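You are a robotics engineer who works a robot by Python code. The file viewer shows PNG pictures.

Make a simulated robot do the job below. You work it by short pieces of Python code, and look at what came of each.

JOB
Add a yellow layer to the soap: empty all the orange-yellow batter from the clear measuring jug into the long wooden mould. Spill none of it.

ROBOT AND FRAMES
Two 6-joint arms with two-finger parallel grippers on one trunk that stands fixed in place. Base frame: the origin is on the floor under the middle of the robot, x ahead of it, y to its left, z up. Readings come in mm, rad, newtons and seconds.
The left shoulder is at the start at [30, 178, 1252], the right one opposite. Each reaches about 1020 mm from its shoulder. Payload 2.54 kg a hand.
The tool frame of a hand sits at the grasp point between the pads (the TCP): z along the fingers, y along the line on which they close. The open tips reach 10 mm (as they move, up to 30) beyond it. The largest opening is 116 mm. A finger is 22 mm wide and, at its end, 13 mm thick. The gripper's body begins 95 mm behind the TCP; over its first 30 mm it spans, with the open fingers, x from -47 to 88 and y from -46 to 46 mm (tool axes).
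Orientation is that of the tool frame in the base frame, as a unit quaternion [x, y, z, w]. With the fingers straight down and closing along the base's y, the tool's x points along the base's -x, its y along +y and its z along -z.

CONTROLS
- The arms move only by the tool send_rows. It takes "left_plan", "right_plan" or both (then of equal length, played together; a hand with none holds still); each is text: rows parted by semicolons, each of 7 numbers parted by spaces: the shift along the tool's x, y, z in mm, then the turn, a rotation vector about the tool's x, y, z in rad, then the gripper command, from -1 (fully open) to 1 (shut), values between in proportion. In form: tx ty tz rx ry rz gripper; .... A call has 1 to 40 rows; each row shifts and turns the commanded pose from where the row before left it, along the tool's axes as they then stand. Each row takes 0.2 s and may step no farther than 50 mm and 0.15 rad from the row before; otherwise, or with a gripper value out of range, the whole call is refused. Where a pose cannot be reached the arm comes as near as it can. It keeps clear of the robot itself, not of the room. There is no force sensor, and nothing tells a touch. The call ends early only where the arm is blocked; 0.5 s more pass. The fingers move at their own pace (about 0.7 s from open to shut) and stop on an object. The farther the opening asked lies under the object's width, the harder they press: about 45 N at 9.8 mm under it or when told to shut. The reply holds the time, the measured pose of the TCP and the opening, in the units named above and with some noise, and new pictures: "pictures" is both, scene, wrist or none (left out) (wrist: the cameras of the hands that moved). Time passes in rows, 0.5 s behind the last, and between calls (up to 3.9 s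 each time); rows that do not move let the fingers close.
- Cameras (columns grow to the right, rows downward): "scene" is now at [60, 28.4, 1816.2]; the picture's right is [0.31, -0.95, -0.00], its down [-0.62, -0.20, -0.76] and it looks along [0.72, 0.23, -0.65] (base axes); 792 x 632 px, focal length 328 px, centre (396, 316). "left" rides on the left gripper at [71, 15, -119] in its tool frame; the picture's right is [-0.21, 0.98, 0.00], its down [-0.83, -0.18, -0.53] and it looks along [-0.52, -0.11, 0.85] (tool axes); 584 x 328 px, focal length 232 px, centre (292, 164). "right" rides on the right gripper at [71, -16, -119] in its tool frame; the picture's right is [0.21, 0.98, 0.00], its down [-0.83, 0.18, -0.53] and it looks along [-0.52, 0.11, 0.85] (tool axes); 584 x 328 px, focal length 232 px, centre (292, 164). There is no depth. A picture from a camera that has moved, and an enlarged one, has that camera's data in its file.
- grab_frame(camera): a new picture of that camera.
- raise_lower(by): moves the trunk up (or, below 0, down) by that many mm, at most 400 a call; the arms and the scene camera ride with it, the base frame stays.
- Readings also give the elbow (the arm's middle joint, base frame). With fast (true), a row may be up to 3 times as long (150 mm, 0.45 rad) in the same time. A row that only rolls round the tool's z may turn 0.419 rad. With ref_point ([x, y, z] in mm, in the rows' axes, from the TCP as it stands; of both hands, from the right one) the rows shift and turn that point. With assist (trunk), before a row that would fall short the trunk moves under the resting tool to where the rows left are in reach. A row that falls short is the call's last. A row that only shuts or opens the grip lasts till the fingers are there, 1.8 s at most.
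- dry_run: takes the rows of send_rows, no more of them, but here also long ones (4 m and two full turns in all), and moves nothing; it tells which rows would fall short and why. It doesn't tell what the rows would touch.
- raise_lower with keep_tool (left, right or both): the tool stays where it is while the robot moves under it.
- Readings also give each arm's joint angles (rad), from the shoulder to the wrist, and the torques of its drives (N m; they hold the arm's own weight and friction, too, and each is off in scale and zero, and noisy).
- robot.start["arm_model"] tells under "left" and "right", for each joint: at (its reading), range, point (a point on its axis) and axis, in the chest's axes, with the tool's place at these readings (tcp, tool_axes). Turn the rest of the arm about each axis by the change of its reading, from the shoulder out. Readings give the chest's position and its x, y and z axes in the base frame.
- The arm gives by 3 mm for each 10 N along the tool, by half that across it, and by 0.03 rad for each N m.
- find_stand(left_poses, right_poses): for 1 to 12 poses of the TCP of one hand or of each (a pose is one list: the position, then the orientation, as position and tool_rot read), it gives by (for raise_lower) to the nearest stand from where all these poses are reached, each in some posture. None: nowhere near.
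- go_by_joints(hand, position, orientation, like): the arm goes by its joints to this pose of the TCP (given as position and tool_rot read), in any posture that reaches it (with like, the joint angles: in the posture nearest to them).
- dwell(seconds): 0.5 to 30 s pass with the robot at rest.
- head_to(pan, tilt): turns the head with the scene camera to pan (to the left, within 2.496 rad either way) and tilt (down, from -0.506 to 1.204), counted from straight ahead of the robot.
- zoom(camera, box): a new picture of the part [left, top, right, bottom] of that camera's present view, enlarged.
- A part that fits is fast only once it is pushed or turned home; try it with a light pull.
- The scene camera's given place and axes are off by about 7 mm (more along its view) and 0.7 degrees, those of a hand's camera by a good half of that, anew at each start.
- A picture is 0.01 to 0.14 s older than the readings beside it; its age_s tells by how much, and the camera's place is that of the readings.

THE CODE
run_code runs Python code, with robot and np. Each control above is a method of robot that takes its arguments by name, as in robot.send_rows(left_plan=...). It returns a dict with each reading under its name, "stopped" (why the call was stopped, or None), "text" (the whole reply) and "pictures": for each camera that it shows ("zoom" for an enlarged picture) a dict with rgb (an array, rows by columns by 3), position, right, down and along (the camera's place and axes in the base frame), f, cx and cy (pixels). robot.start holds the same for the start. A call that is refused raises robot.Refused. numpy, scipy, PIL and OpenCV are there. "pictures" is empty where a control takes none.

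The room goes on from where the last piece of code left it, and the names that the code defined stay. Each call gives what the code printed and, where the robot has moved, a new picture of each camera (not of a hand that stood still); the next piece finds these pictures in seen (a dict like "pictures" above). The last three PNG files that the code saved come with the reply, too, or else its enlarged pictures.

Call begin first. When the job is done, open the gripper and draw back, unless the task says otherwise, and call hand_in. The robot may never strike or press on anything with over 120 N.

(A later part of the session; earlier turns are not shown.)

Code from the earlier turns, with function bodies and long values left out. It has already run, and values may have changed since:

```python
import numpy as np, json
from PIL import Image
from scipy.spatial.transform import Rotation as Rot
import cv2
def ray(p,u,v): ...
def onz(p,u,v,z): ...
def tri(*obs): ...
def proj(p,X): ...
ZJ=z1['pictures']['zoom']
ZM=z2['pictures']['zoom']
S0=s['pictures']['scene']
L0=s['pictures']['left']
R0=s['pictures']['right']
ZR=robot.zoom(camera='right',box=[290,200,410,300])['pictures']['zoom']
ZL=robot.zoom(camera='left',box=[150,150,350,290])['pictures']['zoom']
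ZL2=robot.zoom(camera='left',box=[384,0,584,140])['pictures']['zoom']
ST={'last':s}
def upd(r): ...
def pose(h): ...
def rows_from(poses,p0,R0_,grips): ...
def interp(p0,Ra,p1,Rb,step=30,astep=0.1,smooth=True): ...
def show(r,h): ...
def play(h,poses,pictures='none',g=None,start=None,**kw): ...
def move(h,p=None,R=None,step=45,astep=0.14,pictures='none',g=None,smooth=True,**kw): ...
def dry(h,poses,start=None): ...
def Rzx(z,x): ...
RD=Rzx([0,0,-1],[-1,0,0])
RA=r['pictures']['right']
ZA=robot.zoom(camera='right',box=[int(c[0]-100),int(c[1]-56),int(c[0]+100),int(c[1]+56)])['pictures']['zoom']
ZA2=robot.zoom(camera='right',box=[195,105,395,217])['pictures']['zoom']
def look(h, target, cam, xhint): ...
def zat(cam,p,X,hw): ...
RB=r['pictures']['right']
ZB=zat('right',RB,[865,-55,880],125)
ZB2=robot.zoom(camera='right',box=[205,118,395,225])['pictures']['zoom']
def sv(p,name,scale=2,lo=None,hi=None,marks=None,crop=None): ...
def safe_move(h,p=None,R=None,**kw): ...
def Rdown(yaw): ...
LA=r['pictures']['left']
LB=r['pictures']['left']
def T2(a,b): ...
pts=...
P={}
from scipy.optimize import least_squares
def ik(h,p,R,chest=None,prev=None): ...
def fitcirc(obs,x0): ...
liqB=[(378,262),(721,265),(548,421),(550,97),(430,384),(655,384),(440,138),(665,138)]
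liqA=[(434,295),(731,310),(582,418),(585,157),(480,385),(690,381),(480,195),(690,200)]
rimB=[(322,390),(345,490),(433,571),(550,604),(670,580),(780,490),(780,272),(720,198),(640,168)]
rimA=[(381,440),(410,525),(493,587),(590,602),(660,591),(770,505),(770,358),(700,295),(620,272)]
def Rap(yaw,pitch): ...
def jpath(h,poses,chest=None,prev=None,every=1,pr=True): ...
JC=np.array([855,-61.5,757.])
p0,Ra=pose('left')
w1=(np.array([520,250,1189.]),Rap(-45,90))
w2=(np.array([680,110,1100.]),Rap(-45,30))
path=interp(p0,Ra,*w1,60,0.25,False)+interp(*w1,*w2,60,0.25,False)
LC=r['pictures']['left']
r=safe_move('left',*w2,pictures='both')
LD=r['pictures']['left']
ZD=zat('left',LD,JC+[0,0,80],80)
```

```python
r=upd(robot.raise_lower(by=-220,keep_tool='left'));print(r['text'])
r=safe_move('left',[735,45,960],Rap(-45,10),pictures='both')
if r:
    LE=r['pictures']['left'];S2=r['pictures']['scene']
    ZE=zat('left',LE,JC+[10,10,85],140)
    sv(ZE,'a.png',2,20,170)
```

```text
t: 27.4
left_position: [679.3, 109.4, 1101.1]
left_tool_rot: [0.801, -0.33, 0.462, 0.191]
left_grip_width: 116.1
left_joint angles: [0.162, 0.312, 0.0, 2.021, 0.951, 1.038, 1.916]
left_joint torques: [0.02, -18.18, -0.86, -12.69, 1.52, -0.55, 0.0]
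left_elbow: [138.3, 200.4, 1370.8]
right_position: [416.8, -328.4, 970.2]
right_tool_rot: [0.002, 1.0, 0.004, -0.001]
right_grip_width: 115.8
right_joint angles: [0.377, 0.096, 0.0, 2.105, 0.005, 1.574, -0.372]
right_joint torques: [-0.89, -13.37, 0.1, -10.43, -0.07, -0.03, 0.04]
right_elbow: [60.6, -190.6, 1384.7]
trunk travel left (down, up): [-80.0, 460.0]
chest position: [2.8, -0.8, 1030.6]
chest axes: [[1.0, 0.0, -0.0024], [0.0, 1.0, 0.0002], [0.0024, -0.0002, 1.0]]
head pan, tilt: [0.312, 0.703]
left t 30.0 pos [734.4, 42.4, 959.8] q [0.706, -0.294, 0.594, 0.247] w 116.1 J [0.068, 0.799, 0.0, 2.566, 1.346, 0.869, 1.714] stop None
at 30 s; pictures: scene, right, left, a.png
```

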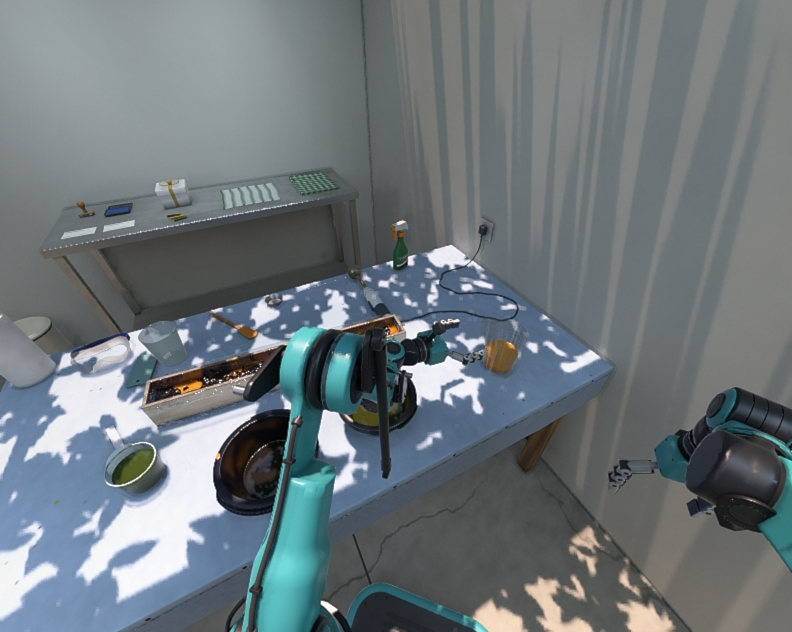

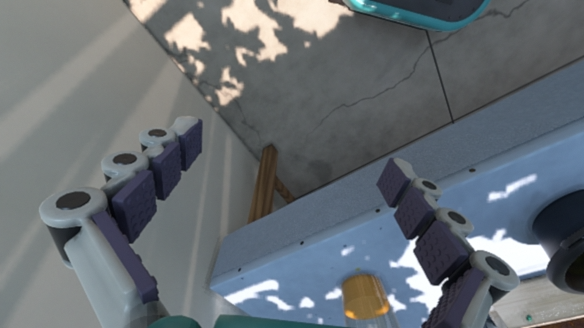

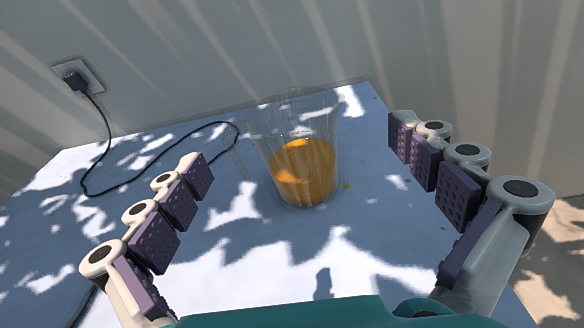

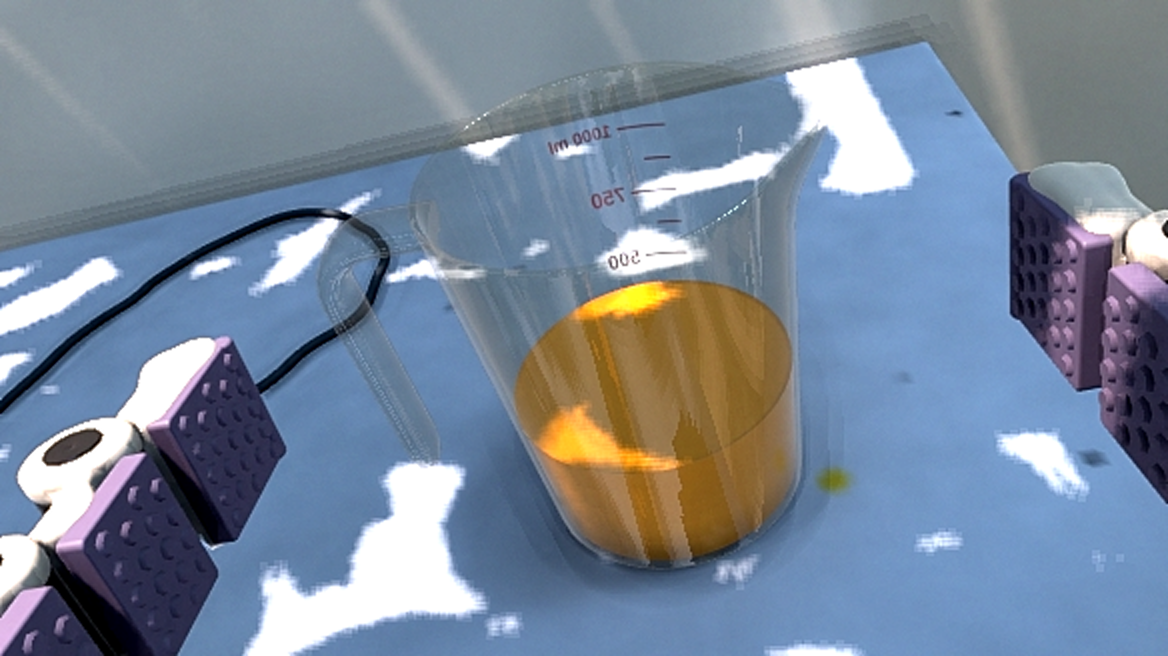

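```python
print('drop L',tri((ZD,416,241),(ZE,833/2,481/2)),tri((ZD,416,241),(ZE,833/2,481/2),(ZB2,479/2,15),(ZR,245,51)))
print('dark',tri((ZD,460,169),(ZE,904/2,377/2)),tri((ZD,460,169),(ZE,452,188.5),(ZA2,183,23),(ZB2,142.5,11)))
liqE=[(515,395),(791,350),(680,281),(580,312),(620,470),(540,446),(730,443),(760,298)]
liqD=[(222,193),(393,168),(310,114),(250,138),(300,254),(240,235),(370,225),(365,127)]
print('liq L',fitcirc([(ZE,liqE,2),(ZD,liqD,1)],[850,-70,820,50]))
print('liq all',fitcirc([(ZE,liqE,2),(ZD,liqD,1),(ZB2,liqB,2),(ZA2,liqA,2)],[850,-70,820,50]))
rimE=[(411,205),(430,160),(470,125),(530,89),(600,68),(670,60),(440,250),(520,270),(600,262),(690,233)]
rimD=[(167,90),(182,50),(215,18),(185,140),(230,163),(285,168),(330,155)]
print('rim L',fitcirc([(ZE,rimE,2),(ZD,rimD,1)],[850,-70,910,60]))
print('rim all',fitcirc([(ZE,rimE,2),(ZD,rimD,1),(ZB2,rimB,2),(ZA2,rimA,2)],[850,-70,910,60]))
print('spout',tri((ZE,826/2,118/2),(ZD,423,42),(ZB2,196,81.5),(ZA2,220,135)))
print('hb',tri((ZE,428/2,455/2),(ZD,166,235),(ZJ,278,264)))
def onplane(p,u,v,X0,n):
    o,d=ray(p,u,v);return o+d*((X0-o)@n)/(d@n)
a=np.radians(42);eh=np.array([np.cos(a),np.sin(a),0]);en=np.array([-np.sin(a),np.cos(a),0])
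for nm,(u,v) in dict(hb=(430,464),hb_in=(440,440),hb_out=(405,440),elbow_out=(317,285),top=(370,213),in_corner=(350,272),spout=(826,118),sideL1=(440,280),sideL2=(515,425),sideL3=(565,525),sideR1=(797,220),sideR2=(799,380),sideR3=(802,470)).items():
    X=onplane(ZE,u/2,v/2,JC,en)-JC;print(nm,round(X@eh,1),round(X[2],1))
```

```text
drop L (array([ 804.504, -105.154,  745.802]), [0.9, 0.9]) (array([795.837, -91.064, 766.75 ]), [3.3, 1.5, 3.9, 1.6])
dark (array([ 808.991, -165.361,  751.517]), [0.0, 0.0]) (array([ 801.555, -149.805,  770.869]), [2.4, 2.8, 1.2, 2.3])
liq L (array([859.078, -72.57 , 810.054,  52.334]), np.float64(1.5947118986855457))
liq all (array([852.341, -62.977, 822.887,  50.482]), np.float64(7.040477897083434))
rim L (array([854.685, -68.512, 905.404,  59.311]), np.float64(1.525885440974669))
rim all (array([853.793, -63.299, 908.126,  58.048]), np.float64(4.518552456651477))
spout (array([ 802.449, -111.519,  908.912]), [4.7, 4.2, 2.8, 3.4])
hb (array([931.411,  -5.435, 787.672]), [3.6, 6.0, 9.4])
hb 90.8 29.9
hb_in 82.3 42.1
hb_out 95.7 44.9
elbow_out 98.5 122.0
top 70.1 145.0
in_corner 85.4 124.8
spout -73.6 147.8
sideL1 56.9 115.4
sideL2 51.3 44.1
sideL3 47.1 -17.9
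sideR1 -62.3 114.3
sideR2 -57.1 45.3
sideR3 -54.2 -3.7
at 30 s; pictures: none, as the robot has not moved
```

```python
RE=seen['right']
views=[('scene',S0),('scene',S2),('scene',ZJ),('scene',ZM),('left',L0),('left',LA),('left',LB),('left',LC),('left',LD),('left',LE),('left',ZD),('left',ZE),('left',ZL),('left',ZL2),('right',R0),('right',RA),('right',RB),('right',RE),('right',ZR),('right',ZA2),('right',ZB)]
X0,X1,Y0,Y1,RES=150,1500,-450,1100,1.5
gx,gy=np.meshgrid(np.arange(X0,X1,RES),np.arange(Y0,Y1,RES))
def ortho(p,z=757):
    G=np.stack([gx,gy,np.full_like(gx,z)],-1)
    uv=proj(p,G).astype(np.float32);dep=(G-p['position'])@p['along']
    H,W=p['rgb'].shape[:2]
    m=(uv[...,0]>1)&(uv[...,0]<W-2)&(uv[...,1]>1)&(uv[...,1]<H-2)&(dep>0)&(gx+gy>540)&(gx-gy<1380)&(gx+gy<1800)
    im=cv2.remap(cv2.cvtColor(p['rgb'],cv2.COLOR_RGB2GRAY),uv[...,0]-0.5,uv[...,1]-0.5,cv2.INTER_CUBIC)
    return im,m
O=[ortho(p) for c,p in views]
matches=[];hw=22
for i in range(len(views)):
    imi,mi=O[i];mie=cv2.erode(mi.astype(np.uint8),np.ones((2*hw+1,2*hw+1),np.uint8))
    kp=cv2.goodFeaturesToTrack(cv2.GaussianBlur(imi,(0,0),2),150,0.03,22,mask=mie,blockSize=11)
    if kp is None: continue
    for j in range(i+1,len(views)):
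        if np.linalg.norm(views[i][1]['position']-views[j][1]['position'])<5: continue
        imj,mj=O[j];S=16
        for (x,y) in kp[:,0].astype(int):
            if x<hw+S or y<hw+S or x+hw+S>=gx.shape[1] or y+hw+S>=gx.shape[0]:continue
            if not mj[y-hw-5:y+hw+6,x-hw-5:x+hw+6].all():continue
            c=cv2.matchTemplate(imj[y-hw-S:y+hw+S+1,x-hw-S:x+hw+S+1],imi[y-hw:y+hw+1,x-hw:x+hw+1],cv2.TM_CCOEFF_NORMED)
            _,mx,_,(a,b)=cv2.minMaxLoc(c)
            if mx<0.93 or a in(0,2*S) or b in (0,2*S):continue
            dx=0.5*(c[b,a-1]-c[b,a+1])/(c[b,a-1]-2*c[b,a]+c[b,a+1]);dy=0.5*(c[b-1,a]-c[b+1,a])/(c[b-1,a]-2*c[b,a]+c[b+1,a])
            A=[X0+x*RES,Y0+y*RES,757];B=[X0+(x+a-S+dx)*RES,Y0+(y+b-S+dy)*RES,757]
            matches.append((i,j,*proj(views[i][1],A),*proj(views[j][1],B)))
MT=np.array(matches);print(len(MT))
def corr(p,d):
    Rc=np.stack([p['right'],p['down'],p['along']],1);Rn=Rc@Rot.from_rotvec(d[3:6]).as_matrix()
    q=dict(p);q['position']=p['position']+Rc@d[:3];q['right'],q['down'],q['along']=Rn.T;return q
ci={'scene':0,'left':1,'right':2}
def vonz(p,uv,z):
    d=p['along']+np.outer((uv[:,0]-p['cx'])/p['f'],p['right'])+np.outer((uv[:,1]-p['cy'])/p['f'],p['down'])
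    return p['position']+d*((z-p['position'][2])/d[:,2])[:,None]
def bares(x):
    A=np.zeros((len(MT),3));B=A.copy()
    for k,(c,p) in enumerate(views):
        q=corr(p,x[6*ci[c]:6*ci[c]+6])
        m=MT[:,0]==k;A[m]=vonz(q,MT[m,2:4],x[18]);m=MT[:,1]==k;B[m]=vonz(q,MT[m,4:6],x[18])
    pri=np.concatenate([x[0:3]/6,x[3:6]/0.01,x[6:9]/3,x[9:12]/0.006,x[12:15]/3,x[15:18]/0.006])
    return np.concatenate([(A-B)[:,:2].ravel()/2,pri*2])
x0=np.zeros(19);x0[18]=757
f=least_squares(bares,x0,loss='soft_l1',x_scale=np.r_[[1,1,1,.003,.003,.003]*3,1])
print(f.x[:18].reshape(3,6),f.x[18]);print('med before',np.median(np.abs(bares(x0)[:-18]))*2,'after',np.median(np.abs(f.fun[:-18]))*2)
CAL={c:f.x[6*i:6*i+6] for c,i in ci.items()};ZT=f.x[18]
def C(c,p):return corr(p,CAL[c])
```

```text
2274
[[-4.895  4.424 -4.21  -0.001 -0.005  0.004]
 [-0.899  0.151  0.299 -0.005 -0.007  0.003]
 [-1.107 -3.305 -0.978  0.001 -0.003 -0.001]] 759.8260623483286
med before 7.829462896317281 after 0.9525320667056292
at 30 s; pictures: none, as the robot has not moved
```

```python
cE,cD,cB2,cA2,cJ,cM=C('left',ZE),C('left',ZD),C('right',ZB2),C('right',ZA2),C('scene',ZJ),C('scene',ZM)
cLA,cLB,cS0,cS2=C('left',LA),C('left',LB),C('scene',S0),C('scene',S2)
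print('drop',tri((cD,416,241),(cE,833/2,481/2),(cB2,479/2,15),(C('right',ZR),245,51),(cJ,416,533)))
print('liq all',fitcirc([(cE,liqE,2),(cD,liqD,1),(cB2,liqB,2),(cA2,liqA,2)],[850,-70,820,50]))
print('rim all',fitcirc([(cE,rimE,2),(cD,rimD,1),(cB2,rimB,2),(cA2,rimA,2)],[850,-70,910,60]))
print('spout',tri((cE,826/2,118/2),(cD,423,42),(cB2,196,81.5),(cA2,220,135),(cJ,513,367)))
print('hb',tri((cE,428/2,455/2),(cD,166,235),(cJ,278,264)))
for k,(a,b) in pts.items():
    x,e=tri((cLA,a[0]/2,a[1]/2),(cLB,b[0]/2,b[1]/2));P[k]=x;print(k,x,e)
print('NR',tri((cLA,329/2,108),(cLB,30.5,126.5),(cM,659,200),(C('left',ZL),359,172)))
print('FR',tri((cLA,365/2,150),(cLB,59.5,164.5),(cM,624,138),(C('left',ZL),421,205)))
b1M=[(435,450),(563,324),(692,440),(565,571),(470,360),(660,365),(470,535),(655,535)]
b1L=[(196,133),(248,88),(299,135),(248,179),(210,103),(212,165)]
print('bowl1',fitcirc([(cM,b1M,1),(C('left',L0),b1L,1)],[560,250,870,110]))
```

```text
drop (array([798.991, -91.324, 758.699]), [1.9, 1.1, 1.9, 1.8, 1.6])
liq all (array([854.922, -63.826, 816.292,  51.212]), np.float64(2.283846067127385))
rim all (array([853.611, -63.741, 906.213,  58.813]), np.float64(2.036029932449395))
spout (array([ 804.042, -111.945,  903.522]), [2.2, 3.3, 2.7, 3.1, 3.0])
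hb (array([921.694,   3.433, 795.186]), [1.3, 0.9, 2.2])
NR [815.282 245.065 845.652] [0.9, 0.9]
FR [889.654 308.009 848.524] [0.3, 0.3]
NL [320.096 831.219 847.97 ] [0.2, 0.2]
FL [394.928 898.479 846.483] [1.0, 1.0]
spot [448.655 534.111 761.25 ] [0.0, 0.0]
blackdot [427.132 805.849 811.173] [0.1, 0.1]
orange [636.974 567.899 809.671] [0.7, 0.7]
pin [564.34  529.876 832.282] [0.8, 0.8]
NRbot [796.32 228.6  757.36] [0.3, 0.3]
spatula [712.945 793.161 763.519] [0.6, 0.6]
NR (array([813.594, 247.268, 850.305]), [2.3, 1.8, 4.1, 0.9])
FR (array([888.937, 308.215, 848.737]), [0.4, 0.6, 0.6, 1.1])
bowl1 (array([543.568, 250.583, 857.06 , 109.658]), np.float64(4.376039405674945))
at 30 s; pictures: none, as the robot has not moved
```

```python
JC=np.array([854.5,-63.8,759.])
def tangent(p,u,v):
    o,d=ray(p,u,v);t=((JC-o)[:2]@d[:2])/(d[:2]@d[:2]);X=o+d*t
    return round(np.linalg.norm((X-JC)[:2]),1),round(X[2]-JC[2],1)
def circ(c,r,n=60):
    a=np.linspace(0,2*np.pi,n,endpoint=False);return np.array(c)+np.stack([r*np.cos(a),r*np.sin(a),0*a],1)
ZE2=C('left',robot.zoom(camera='left',box=[225,130,385,220])['pictures']['zoom'])
mk=[(circ(JC+[0,0,147],59),(255,0,0)),(circ(JC+[0,0,57],53),(0,255,0)),(circ(JC,49),(255,0,255))]
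sv(cE,'a.png',2,20,170,mk);sv(ZE2,'b.png',2,20,170,mk);sv(cJ,'c.png',1,20,170,mk)
a=np.radians(44.5);eh=np.array([np.cos(a),np.sin(a),0]);en=np.array([-np.sin(a),np.cos(a),0])
for nm,(u,v) in dict(hb=(430,464),hb_in=(440,440),hb_out=(405,440),elbow_out=(317,285),top=(370,213),in_corner=(350,272),spout=(826,118)).items():
    X=onplane(cE,u/2,v/2,JC,en)-JC;print(nm,round(X@eh,1),round(X[2],1))
```

```text
hb 96.2 28.6
hb_in 87.8 40.5
hb_out 100.9 43.9
elbow_out 102.8 120.9
top 74.9 143.0
in_corner 90.1 123.2
spout -69.1 141.6
at 30 s; pictures: a.png, b.png, c.png
```

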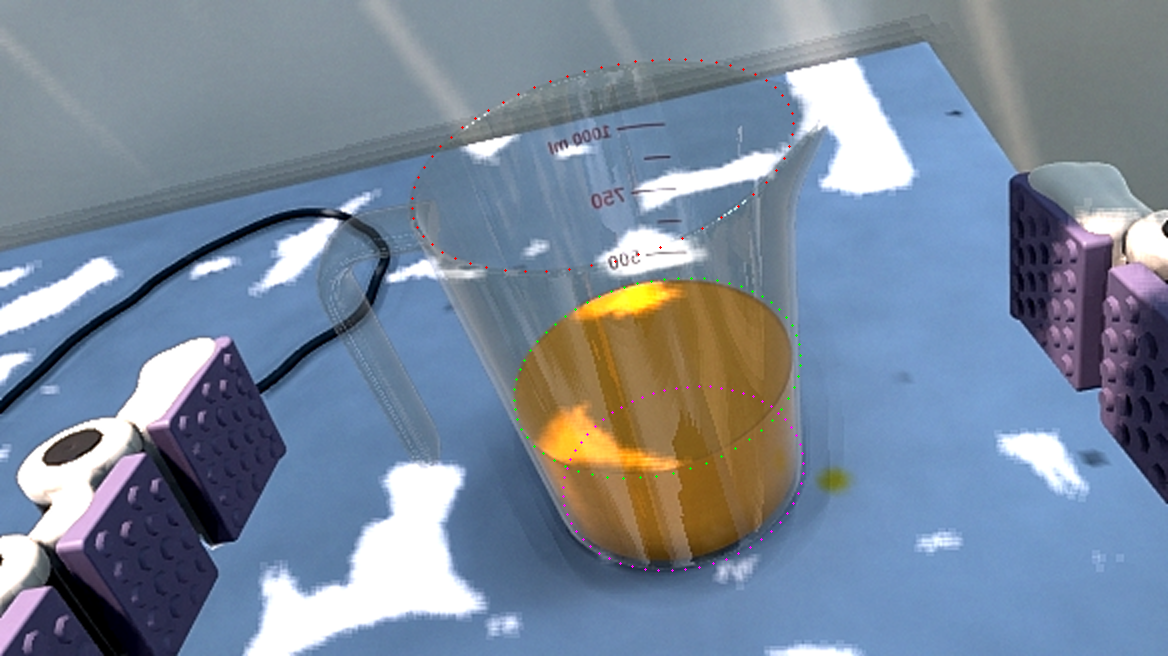

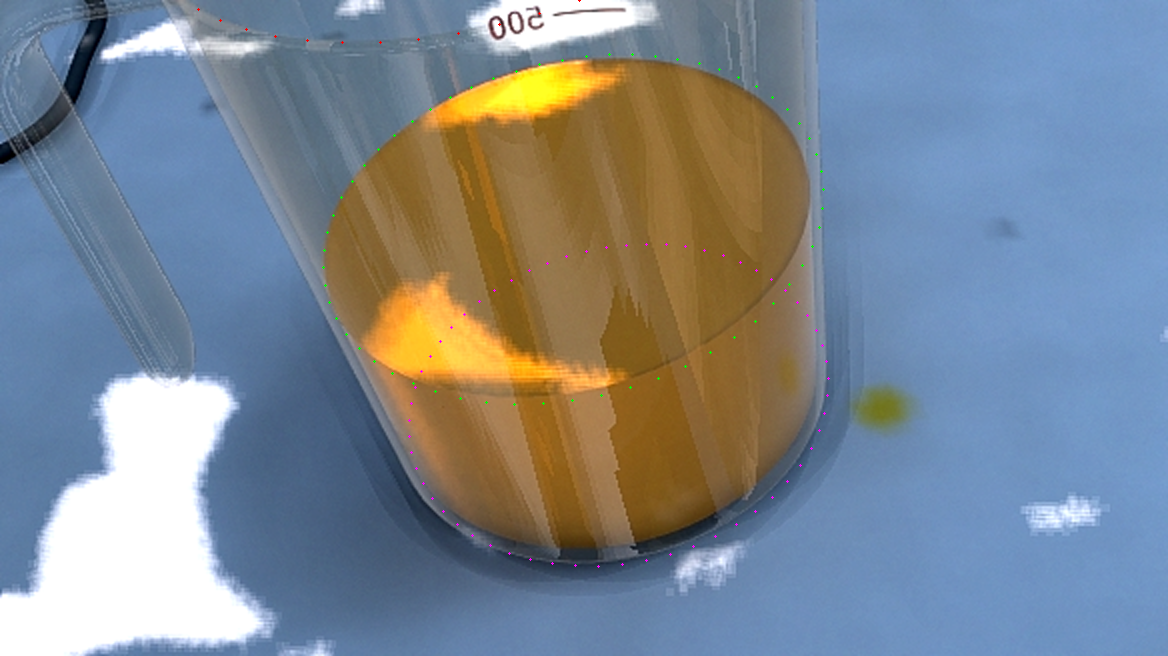

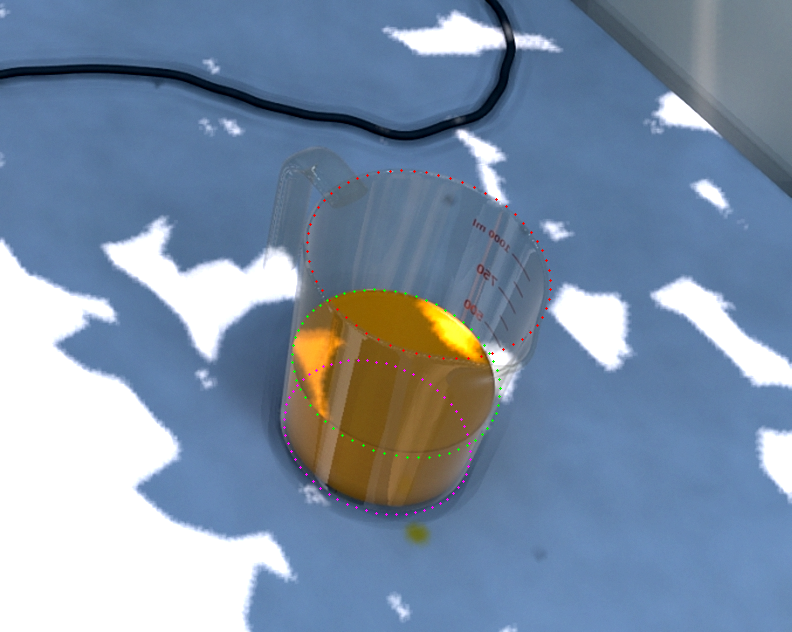

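```python
pL,RL=pose('left');cLE=C('left',LE)
def toolpt(p,u,v,x):
    X=onplane(p,u,v,pL+RL.apply([x,0,0]),RL.apply([1,0,0]));return RL.inv().apply(X-pL)
for nm,(u,v) in dict(Rtip_in=(777/2,226/2),Rtip_out=(828/2,226/2),Rpad1b=(814/2,258/2),Rk1=(868/2,250/2),Rk1o=(904/2,257/2),Rpad2a=(823/2,272/2),Rpad2b=(862/2,310/2),Rk2=(932/2,298/2),Rk2o=(981/2,305/2),Rpad3a=(877/2,325/2),Rpad3b=(940/2,385/2),Rk3=(1040/2,375/2),Rk3o=(1110/2,390/2),Rprox=(890/2,545/2),
   Ltip_in=(405/2,305/2),Ltip_out=(362/2,318/2),Lpad1b=(372/2,345/2),Lk1=(327/2,356/2),Lk1o=(301/2,368/2),Lk2=(276/2,416/2),Lk2o=(244/2,430/2),Lk3=(200/2,508/2),Lk3o=(158/2,535/2)).items():
    print(nm,toolpt(cLE,u,v,11))
r=robot.zoom(camera='scene',box=[340,290,540,430])
```

```text
Rtip_in [11.    59.503  7.777]
Rtip_out [11.    70.753  1.051]
Rpad1b [ 11.     60.69  -15.047]
Rk1 [ 11.     72.684 -16.316]
Rk1o [ 11.     77.358 -22.718]
Rpad2a [ 11.     59.763 -22.46 ]
Rpad2b [ 11.     60.075 -39.972]
Rk2 [ 11.     73.082 -40.189]
Rk2o [ 11.     78.733 -45.118]
Rpad3a [ 11.     60.115 -45.61 ]
Rpad3b [ 11.     60.624 -63.486]
Rk3 [ 11.     74.101 -64.68 ]
Rk3o [ 11.     79.483 -69.562]
Rprox [ 11.     40.535 -87.791]
Ltip_in [ 11.    -55.176   6.248]
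Ltip_out [ 11.    -68.637   3.24 ]
Lpad1b [ 11.    -57.44  -15.117]
Lk1 [ 11.    -70.566 -16.332]
Lk1o [ 11.    -76.434 -20.115]
Lk2 [ 11.    -71.543 -39.98 ]
Lk2o [ 11.    -77.84  -43.163]
Lk3 [ 11.    -72.019 -64.941]
Lk3o [ 11.    -76.861 -69.88 ]
at 30 s; pictures: 043_zoom.png
```

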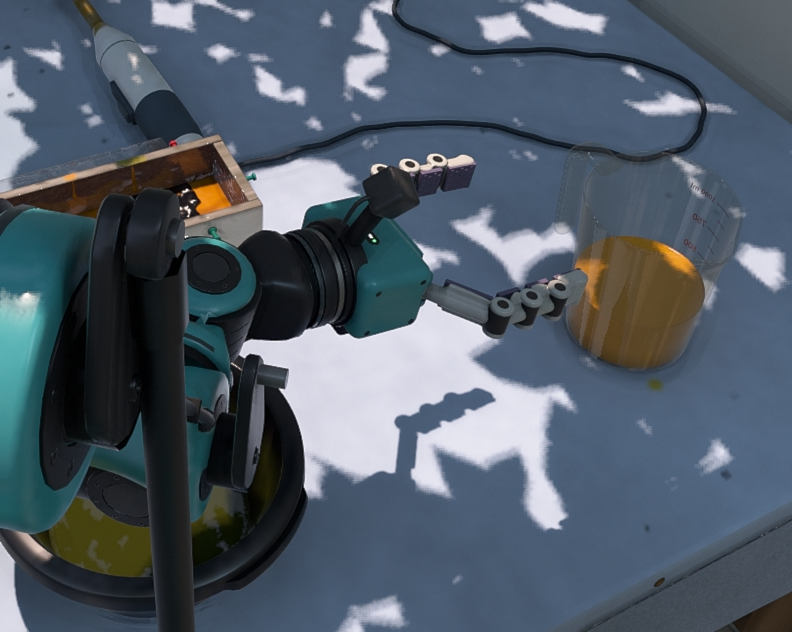

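```python
p,R=look('right',[600,170,930],[560,-330,1020],[0,0,1]);print(p,R.as_matrix())
p0,Ra=pose('right');path=interp(p0,Ra,p,R,60,0.25,False);jpath('right',path);print(dry('right',path))
p_,R_=look('right',[600,170,930],[560,-330,1020],[0,0,-1]);print(p_,R_.as_matrix())
path=interp(p0,Ra,p_,R_,60,0.25,False);jpath('right',path);print(dry('right',path))
```

```text
[ 570.93  -193.532  993.847] [[-0.262 -0.963  0.057]
 [-0.638  0.217  0.739]
 [-0.724  0.158 -0.672]]
0 [ 444. -307.  973.] [ 0.386  0.123  0.     2.108  0.15   1.541 -0.585]
1 [ 469. -285.  977.] [ 0.396  0.166  0.     2.114  0.297  1.54  -0.801]
2 [ 495. -262.  981.] [ 0.401  0.234  0.     2.128  0.441  1.569 -1.01 ]
3 [ 520. -239.  986.] [ 0.397  0.324  0.     2.141  0.578  1.623 -1.204]
4 [ 546. -216.  990.] [ 0.382  0.431  0.     2.146  0.702  1.695 -1.383]
5 [ 571. -194.  994.] [ 0.356  0.552  0.     2.134  0.815  1.777 -1.547]
every row is in reach
[ 570.95  -192.979  996.925] [[ 0.181  0.981  0.076]
 [-0.38  -0.002  0.925]
 [ 0.907 -0.196  0.372]]
0 [ 434. -316.  972.] [ 0.381  0.261  0.     2.091  0.092  1.773 -0.249]
1 [ 449. -303.  975.] [ 0.393  0.412  0.     2.079  0.203  1.96  -0.111]
2 [ 464. -289.  977.] [0.409 0.557 0.    2.081 0.35  2.13  0.061]
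3 [ 479. -275.  980.] [0.425 0.69  0.    2.099 0.547 2.273 0.284]
4 [ 495. -262.  983.] [0.44  0.808 0.    2.136 0.804 2.372 0.57 ]
5 [ 510. -248.  986.] [0.452 0.907 0.    2.196 1.11  2.406 0.907]
6 [ 525. -234.  989.] [0.46  0.985 0.    2.278 1.414 2.365 1.246]
7 [ 540. -220.  991.] [0.461 1.042 0.    2.382 1.664 2.255 1.533]
8 [ 556. -207.  994.] [0.453 1.082 0.    2.503 1.847 2.093 1.754]
9 [ 571. -193.  997.] [0.433 1.105 0.    2.634 1.974 1.895 1.919]
right hand would fall short: row 3, 4, 5, 6, 7, 8, 9, 10 (row 3: joint 5 at its end (1 is at the shoulder); short by 9.0 mm and 0.157 rad; another posture of the arm reaches the last pose; with assist the robot looks for a place from which the rows are in reach)
at 30 s; pictures: scene
```

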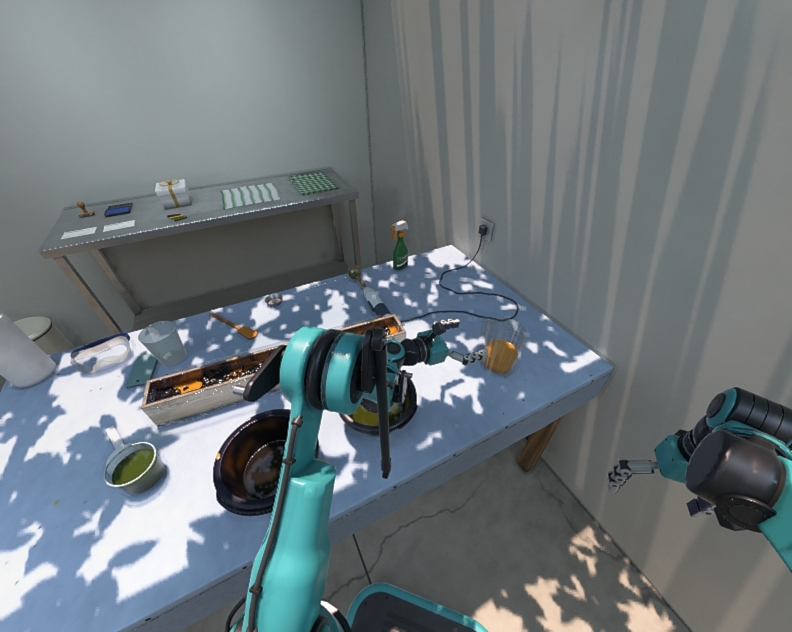

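```python
r=safe_move('right',p,R,pictures='both');RF=C('right',r['pictures']['right'])
pL,RL=pose('left');wc=pL-RL.apply([0,0,245.5]);print(wc)
ZF=zat('right',RF,wc+[0,0,-10],146);ZF=C('right',ZF)
def sv2(p,name,scale=2,marks=None,flip=True):
    sv(p,name,scale,marks=marks)
    if flip: Image.open(name).rotate(180).save(name)
sv2(ZF,'a.png',2,[(np.array([wc+[0,0,-k] for k in range(0,101,10)]),(255,0,0)),(np.array([wc+[-100,-7,-k] for k in range(0,101,10)]),(255,255,0)),(circ([544,251,860],112),(0,255,0))])
```

```text
right t 33.8 pos [568.9, -192.8, 994.2] q [-0.546, 0.734, 0.304, 0.266] w 115.8 J [0.358, 0.536, 0.0, 2.131, 0.81, 1.773, -1.552] stop None
[ 562.951  215.379 1000.361]
at 34 s; pictures: scene, right, a.png
```

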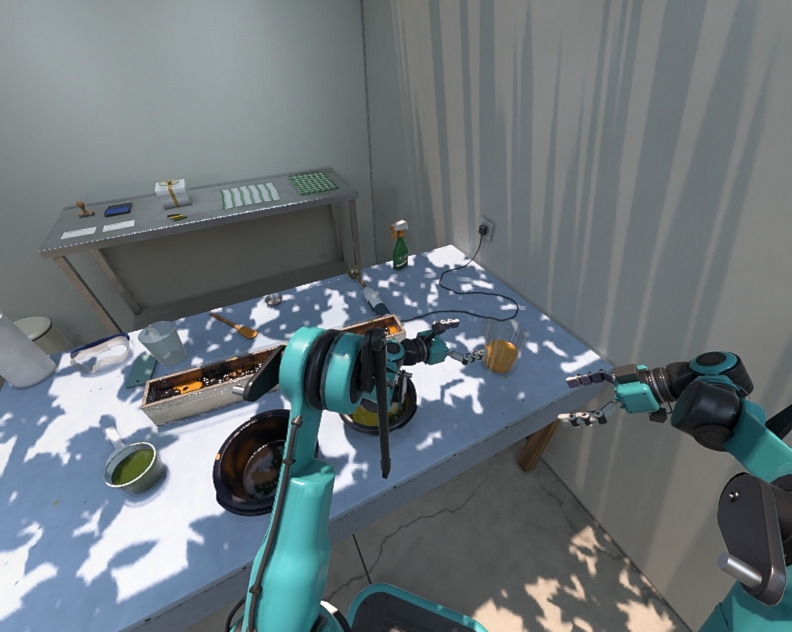

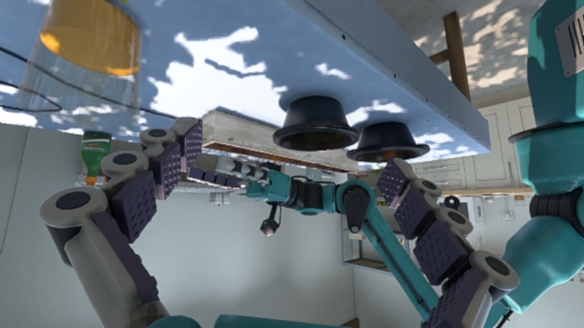

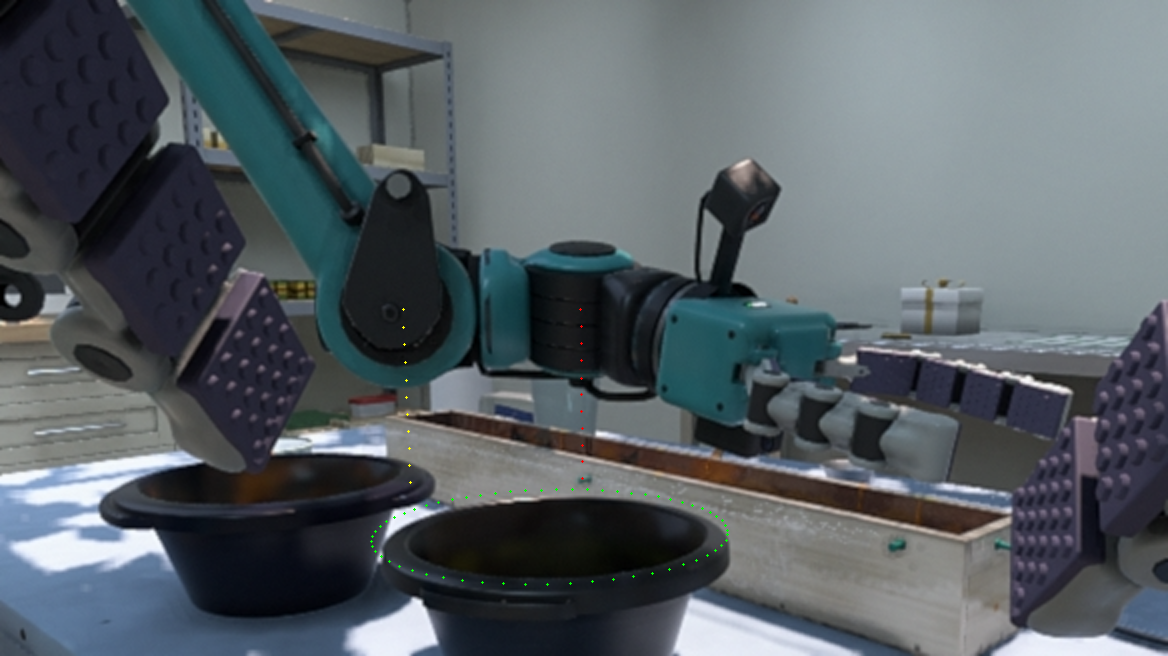

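```python
MC=np.mean([P[k] for k in('NR','FR','NL','FL')],0);U=(P['NL']+P['FL']-P['NR']-P['FR']);U[2]=0;U/=np.linalg.norm(U);AX=np.array([U[1],-U[0],0])
PSI=np.degrees(np.arctan2(-U[1],-U[0]));print(MC,U,AX,PSI)
SP0=-135.5
Rg=Rap(-45.5,20);pg=JC+[0,0,63]+4*np.array([np.cos(np.radians(-45.5)),np.sin(np.radians(-45.5)),0])
RJ0=Rot.from_euler('z',SP0,degrees=True)
G={'R':RJ0.inv()*Rg,'p':RJ0.inv().apply(pg-JC)}
LIP=np.array([70,0,145.])
def tool_from_jug(o,RJ): return o+RJ.apply(G['p']),RJ*G['R']
def jug_from_tool(p,R):
    RJ=R*G['R'].inv();return p-RJ.apply(G['p']),RJ
def lipz(th,cl=22):
    t=np.radians(th)
    d=max(145*np.cos(t)-20.5*np.sin(t),93*np.cos(t)+6*np.sin(t),8)
    return 848+cl+d
def psi_of(u): return PSI+np.interp(u,[-50,250],[0,12])
def pour(u,th,dz=0,lat=0):
    RJ=Rot.from_euler('ZY',[psi_of(u),th],degrees=True)
    L=MC+U*u+AX*lat;L[2]=lipz(th)+dz
    return tool_from_jug(L-RJ.apply(LIP),RJ)
def fk(q,h='left'):
    ch=np.array(ST['last']['chest position']);sg=1 if h=='left' else -1
    az=q[0]*sg;r=353.5*np.sin(q[1])+326.4*np.sin(q[3])+100;z=353.5*np.cos(q[1])+326.4*np.cos(q[3])
    R=Rot.from_euler('z',az)*Rot.from_euler('XYZ',[-q[4]*sg,q[5]-np.pi/2,q[6]*sg])*RD
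    w=ch+[27.6,178*sg,1.4]+np.array([r*np.cos(az),r*np.sin(az),z])
    return w+R.apply([0,0,245.5]),R
prev=np.array([0.5,0.5,0,2.3,2.2,-0.5,0.5])
for u,th in[(0,0),(100,0),(200,0),(200,30),(250,55),(200,55),(150,60),(50,68),(-50,75),(-150,82),(-250,90),(-250,120),(-100,120),(0,120),(100,120)]:
    p_,R_=pour(u,th);q=ik('left',p_,R_,prev=prev);prev=q;print(u,th,np.round(p_),'wrist',np.round(p_-R_.apply([0,0,245.5])),q)
print('grasp',pg,ik('left',pg,Rg))
print(robot.find_stand(left_poses=[list(pg)+list(Rg.as_quat())]+[list(a)+list(b.as_quat()) for a,b in(pour(200,55),pour(-250,120))])['text'])
```

```text
[604.99  570.693 847.157] [-0.644  0.765  0.   ] [0.765 0.644 0.   ] -49.925589197955546
0 0 [561. 625. 933.] wrist [ 390.  471. 1017.] [ 0.684  0.67   0.     2.682  3.003 -0.353  0.148]
100 0 [493. 699. 933.] wrist [ 333.  532. 1017.] [ 0.864  0.673  0.     2.677  3.305 -0.354 -0.174]
200 0 [425. 772. 933.] wrist [ 277.  595. 1017.] [ 1.036  0.7    0.     2.638  3.559 -0.383 -0.446]
200 30 [401. 792. 949.] wrist [ 285.  588. 1022.] [ 1.015  0.684  0.     2.629  3.016 -0.303 -0.419]
250 55 [362. 831. 947.] wrist [274. 607. 995.] [ 1.053  0.771  0.     2.672  2.514 -0.245 -0.347]
200 55 [396. 796. 947.] wrist [301. 575. 995.] [ 0.971  0.754  0.     2.701  2.379 -0.275 -0.207]
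150 60 [432. 759. 944.] wrist [332. 539. 986.] [ 0.874  0.766  0.     2.744  2.147 -0.319 -0.056]
50 68 [505. 685. 945.] wrist [393. 469. 976.] [ 0.676  0.789  0.     2.782  1.878 -0.437  0.083]
-50 75 [578. 609. 946.] wrist [453. 399. 968.] [ 0.482  0.825  0.     2.771  1.738 -0.562  0.105]
-150 82 [646. 528. 947.] wrist [523. 316. 958.] [ 0.274  0.891  0.     2.707  1.639 -0.773  0.082]
-250 90 [716. 445. 948.] wrist [594. 232. 948.] [ 0.096  0.991  0.     2.591  1.571 -0.952  0.   ]
-250 120 [746. 410. 980.] wrist [616. 205. 938.] [ 0.047  1.047  0.     2.554  1.362 -0.968 -0.377]
-100 120 [649. 524. 980.] wrist [520. 320. 938.] [ 0.283  0.944  0.     2.753  1.314 -0.738 -0.305]
0 120 [584. 600. 980.] wrist [461. 392. 938.] [ 0.46   0.915  0.     2.826  1.264 -0.601 -0.241]
100 120 [517. 675. 980.] wrist [410. 458. 938.] [ 0.637  0.907  0.     2.849  1.207 -0.501 -0.174]
grasp [857.304 -66.653 822.   ] [array([-0.119,  1.276,  0.   ,  2.35 ,  1.043,  0.747,  1.975]), array([-0.119,  1.276,  0.   ,  2.35 , -2.098, -0.747, -1.167])]
by: 0.0
at 34 s; pictures: scene
```

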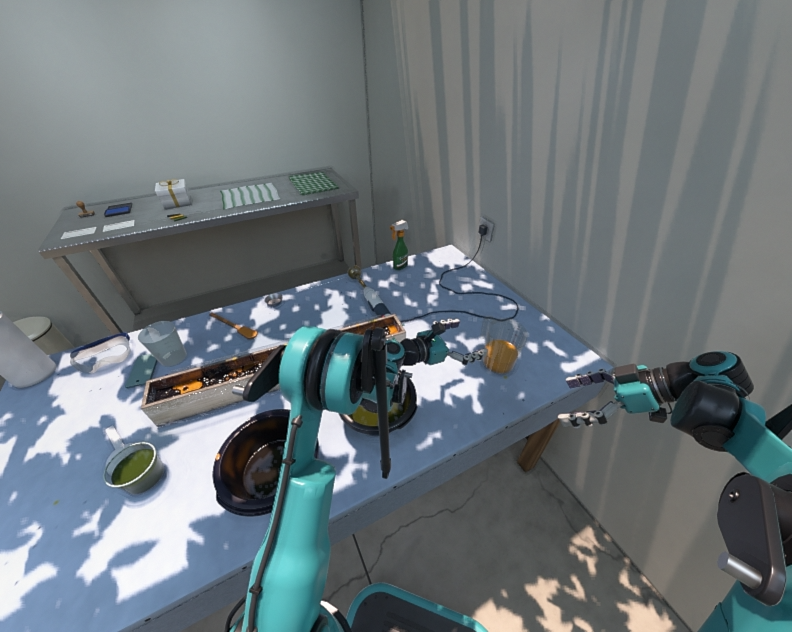

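```python
r=upd(robot.raise_lower(by=-40,keep_tool='both'));print(r['text'])
from scipy.interpolate import PchipInterpolator
def jspline(keys,ns):
    t=np.r_[0,np.cumsum(ns)];K=np.array(keys)
    f=PchipInterpolator(np.r_[-1,t,t[-1]+1],np.vstack([K[0],K,K[-1]]))
    return [f(i) for i in range(1,t[-1]+1)]
def tilt(R):
    RJ=R*G['R'].inv();return np.degrees(np.arccos(RJ.apply([0,0,1])[2]))
def carry_keys():
    q_l=ik('left',pg+[0,0,170],Rg,prev=np.array([0,1,0,2,1,0.7,2]))
    q_a=np.array([0.05,0.72,0,2.22,np.pi/2,0.3,np.pi/2])
    q_b=np.array([0.25,0.6,0,2.35,np.pi/2,-0.3,np.pi/2])
    q_c=ik('left',*pour(0,30,60),prev=np.array([0.5,0.5,0,2.3,2.2,-0.5,0.5]))
    return [q_l,q_a,q_b,q_c]
K=carry_keys();print(np.array(K))
Q=jspline(K,[14,9,16]);PA=[fk(q) for q in Q]
for i,((p_,R_),q) in enumerate(zip(PA,Q)):
    if i%3==0 or i==len(Q)-1:print(i,np.round(p_),round(tilt(R_),1),q)
print(max(np.linalg.norm(a[0]-b[0]) for a,b in zip(PA,PA[1:])))
print(dry('left',[fk(K[0])]+PA))
```

```text
t: 35.1
left_position: [733.1, 43.1, 958.2]
left_tool_rot: [0.707, -0.295, 0.594, 0.247]
left_grip_width: 116.1
left_joint angles: [0.068, 0.703, 0.0, 2.471, 1.346, 0.869, 1.714]
left_joint torques: [-0.18, -22.97, -0.86, -10.09, 1.61, -0.3, -0.01]
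left_elbow: [258.5, 195.4, 1262.4]
right_position: [568.8, -192.7, 994.1]
right_tool_rot: [-0.547, 0.734, 0.304, 0.266]
right_grip_width: 115.8
right_joint angles: [0.356, 0.48, 0.0, 2.023, 0.81, 1.772, -1.55]
right_joint torques: [-0.31, -21.41, 0.16, -10.9, 1.31, 0.29, 0.03]
right_elbow: [182.3, -235.0, 1304.3]
trunk travel left (down, up): [-40.0, 500.0]
chest position: [2.8, -0.6, 990.4]
chest axes: [[1.0, 0.0, -0.0034], [0.0, 1.0, 0.0004], [0.0034, -0.0004, 1.0]]
head pan, tilt: [0.312, 0.703]
[[-0.119  0.889  0.     2.009  1.043  0.747  1.974]
 [ 0.05   0.72   0.     2.22   1.571  0.3    1.571]
 [ 0.25   0.6    0.     2.35   1.571 -0.3    1.571]
 [ 0.662  0.402  0.     2.375  2.464 -0.39   0.165]]
0 [858. -66. 993.] 0.4 [-0.118  0.887  0.     2.012  1.051  0.744  1.969]
3 [ 861.  -49. 1009.] 4.8 [-0.099  0.866  0.     2.039  1.148  0.695  1.894]
6 [ 866.   -9. 1033.] 11.6 [-0.062  0.827  0.     2.089  1.307  0.601  1.773]
9 [ 868.   51. 1053.] 17.3 [-0.016  0.779  0.     2.148  1.466  0.479  1.651]
12 [ 863.  123. 1061.] 19.9 [0.034 0.733 0.    2.204 1.563 0.345 1.577]
15 [ 852.  206. 1058.] 20.0 [0.086 0.694 0.    2.253 1.571 0.175 1.571]
18 [ 820.  319. 1053.] 20.0 [ 0.153  0.653  0.     2.307  1.571 -0.08   1.571]
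21 [ 769.  416. 1053.] 20.0 [ 0.226  0.613  0.     2.345  1.571 -0.275  1.571]
24 [ 728.  477. 1055.] 19.4 [ 0.304  0.572  0.     2.356  1.609 -0.321  1.51 ]
27 [ 677.  541. 1048.] 17.6 [ 0.402  0.524  0.     2.363  1.778 -0.347  1.245]
30 [ 621.  594. 1034.] 19.2 [ 0.504  0.475  0.     2.369  2.018 -0.367  0.868]
33 [ 575.  629. 1020.] 24.4 [ 0.592  0.434  0.     2.373  2.257 -0.381  0.491]
36 [ 546.  646. 1011.] 28.9 [ 0.65   0.407  0.     2.375  2.426 -0.389  0.225]
38 [ 540.  649. 1009.] 30.0 [ 0.662  0.402  0.     2.375  2.464 -0.39   0.165]
40.825233091653274
every row is in reach
at 35 s; pictures: scene
```

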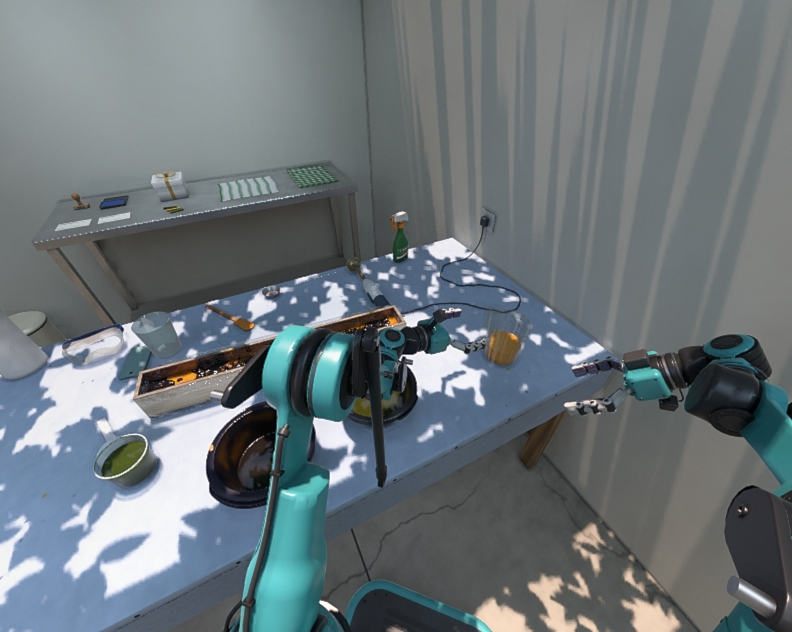

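```python
r=safe_move('left',*fk(K[0]))
import time
t0=r['t']
r=play('left',PA,pictures='both');print(r['t']-t0, np.round(PA[-1][0]),Q[-1])
print((pose('left')[1].inv()*PA[-1][1]).as_rotvec())
```

```text
left t 36.9 pos [855.6, -67.5, 992.8] q [0.755, -0.316, 0.529, 0.223] w 116.1 J [-0.122, 0.871, 0.0, 2.016, 1.049, 0.742, 1.972] stop None
left t 45.7 pos [541.7, 650.4, 1008.3] q [0.791, 0.146, 0.441, -0.398] w 116.1 J [0.661, 0.398, 0.0, 2.372, 2.45, -0.389, 0.182] stop None
8.800000000000004 [ 540.  649. 1009.] [ 0.662  0.402  0.     2.375  2.464 -0.39   0.165]
[-0.003 -0.001 -0.   ]
at 46 s; pictures: scene, left
```

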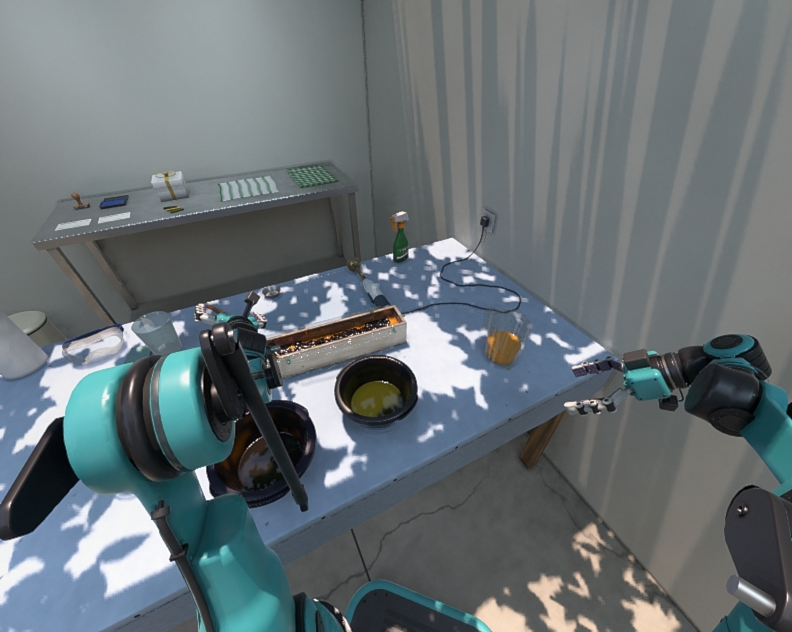

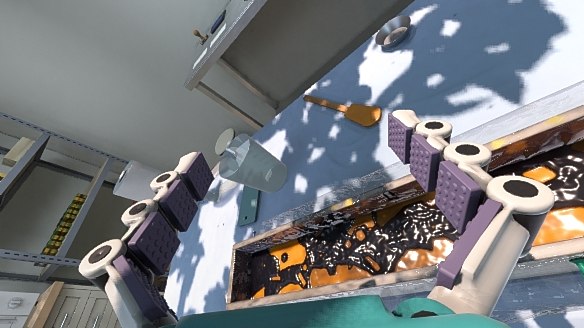

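```python
S3=C('scene',seen['scene'])
# bowl rims
b2F=[(584-102/2,328-508/2),(584-434/2,328-481/2),(584-270/2,328-454/2),(584-270/2,328-512/2)]
b2S0=[(245,500),(288,451),(331,490),(280,546),(262,462),(320,462),(315,528)]
b2S2=[(213,465),(265,410),(255,513),(228,428),(222,497)]
print('bowl2',fitcirc([(ZF,b2F,1),(cS0,b2S0,1),(cS2,b2S2,1)],[320,420,860,120]))
b1F=[(584-385/2,328-552/2),(584-730/2,328-545/2),(584-560/2,328-497/2),(584-560/2,328-590/2)]
print('bowl1',fitcirc([(ZF,b1F,1),(cM,b1M,1),(C('left',L0),b1L,1)],[560,250,870,110]))
pp=[pour(u,th) for u,th in[(50,35),(150,45),(220,52),(220,57),(150,62),(80,67),(0,72),(-80,77),(-160,82),(-240,88),(-240,100),(-200,112),(-160,125)]]
jpath('left',pp);print(dry('left',pp))
t0=ST['last']['t']
r=play('left',PA[::-1][1:]+[fk(K[0])],pictures='none');print(r['t']-t0)
```

```text
bowl2 (array([313.643, 438.863, 855.392, 123.06 ]), np.float64(10.697096449551267))
bowl1 (array([545.167, 250.702, 855.474, 109.705]), np.float64(4.3909451400722475))
0 [503. 687. 950.] [ 0.745  0.552  0.     2.564  2.478 -0.364  0.056]
1 [431. 760. 950.] [ 0.906  0.592  0.     2.576  2.506 -0.305 -0.158]
2 [382. 810. 948.] [ 1.011  0.639  0.     2.575  2.517 -0.263 -0.296]
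3 [383. 810. 946.] [ 1.001  0.659  0.     2.597  2.376 -0.261 -0.24 ]
4 [433. 759. 943.] [ 0.87   0.661  0.     2.649  2.103 -0.322 -0.046]
5 [483. 707. 944.] [ 0.733  0.668  0.     2.676  1.919 -0.402  0.057]
6 [541. 647. 946.] [ 0.577  0.689  0.     2.682  1.793 -0.501  0.101]
7 [598. 585. 947.] [ 0.417  0.728  0.     2.662  1.702 -0.627  0.107]
8 [653. 520. 947.] [ 0.256  0.79   0.     2.611  1.638 -0.79   0.084]
9 [708. 454. 946.] [ 0.115  0.879  0.     2.531  1.586 -0.934  0.024]
10 [718. 442. 961.] [ 0.093  0.899  0.     2.517  1.498 -0.951 -0.122]
11 [705. 458. 974.] [ 0.132  0.886  0.     2.56   1.406 -0.899 -0.26 ]
12 [694. 472. 982.] [ 0.173  0.884  0.     2.608  1.303 -0.834 -0.399]
every row is in reach
left t 54.4 pos [856.6, -69.4, 993.0] q [0.754, -0.316, 0.531, 0.221] w 116.1 J [-0.126, 0.869, 0.0, 2.016, 1.047, 0.737, 1.97] stop None
8.699999999999996
at 54 s; pictures: scene, left
```

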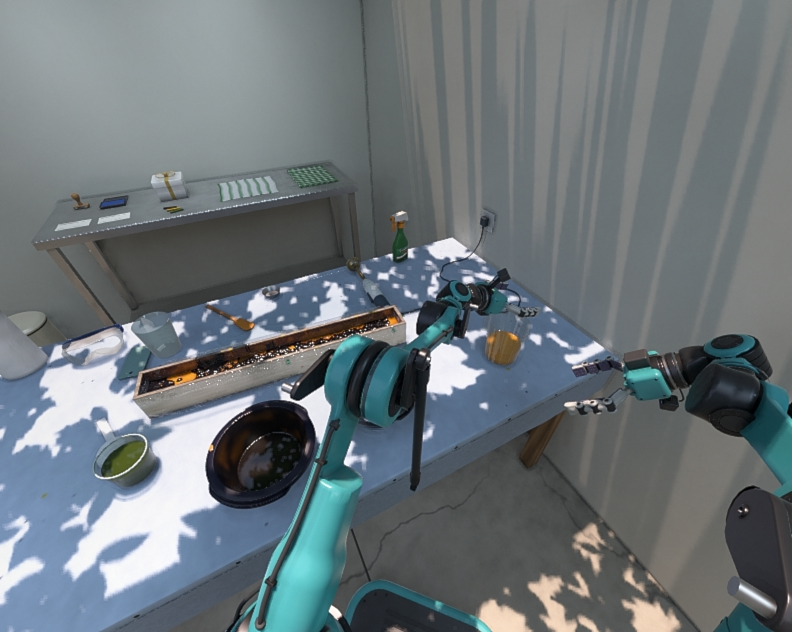

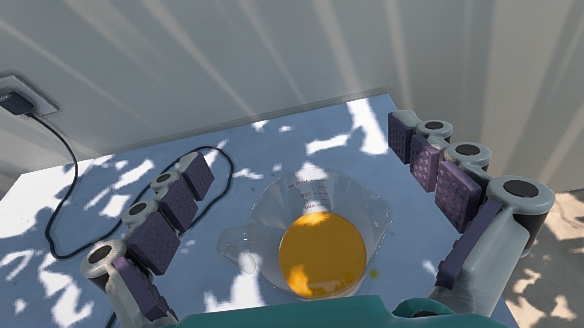

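```python
LF=C('left',seen['left'])
p,R=look('right',[760,20,850],[560,-330,1020],[0,0,1]);print(p)
r=safe_move('right',p,R)
pre=pg-Rg.apply([0,0,90])
r=safe_move('left',[pre[0],pre[1],980],Rg)
r=safe_move('left',pre,Rg,step=25,pictures='both');LG=C('left',r['pictures']['left'])
ZG=C('left',zat('left',LG,JC+[0,0,70],170))
mk=[(circ(JC+[0,0,147],59),(255,0,0)),(circ(JC+[0,0,57],53.3),(0,255,0)),(circ(JC,49.5),(255,0,255))]
sv(ZG,'a.png',2,20,170,mk)
ZH=C('right',robot.zoom(camera='right',box=[160,90,430,242])['pictures']['zoom']);sv2(ZH,'b.png',2,mk)
print(pre)
```

```text
[ 623.423 -219.034  964.403]
right t 56.2 pos [623.5, -218.5, 964.4] q [-0.389, 0.87, 0.181, 0.244] w 115.8 J [0.305, 0.442, 0.0, 2.026, 0.609, 1.449, -1.185] stop None
left t 57.3 pos [795.9, -4.2, 979.6] q [0.755, -0.318, 0.527, 0.226] w 116.1 J [-0.028, 0.73, 0.0, 2.183, 1.094, 0.833, 1.909] stop None
left t 59.2 pos [797.3, -5.0, 855.2] q [0.756, -0.315, 0.531, 0.219] w 116.1 J [-0.033, 0.974, 0.0, 2.438, 1.087, 0.817, 1.911] stop None
[798.026  -6.332 852.782]
at 59 s; pictures: scene, right, left, a.png, b.png
```

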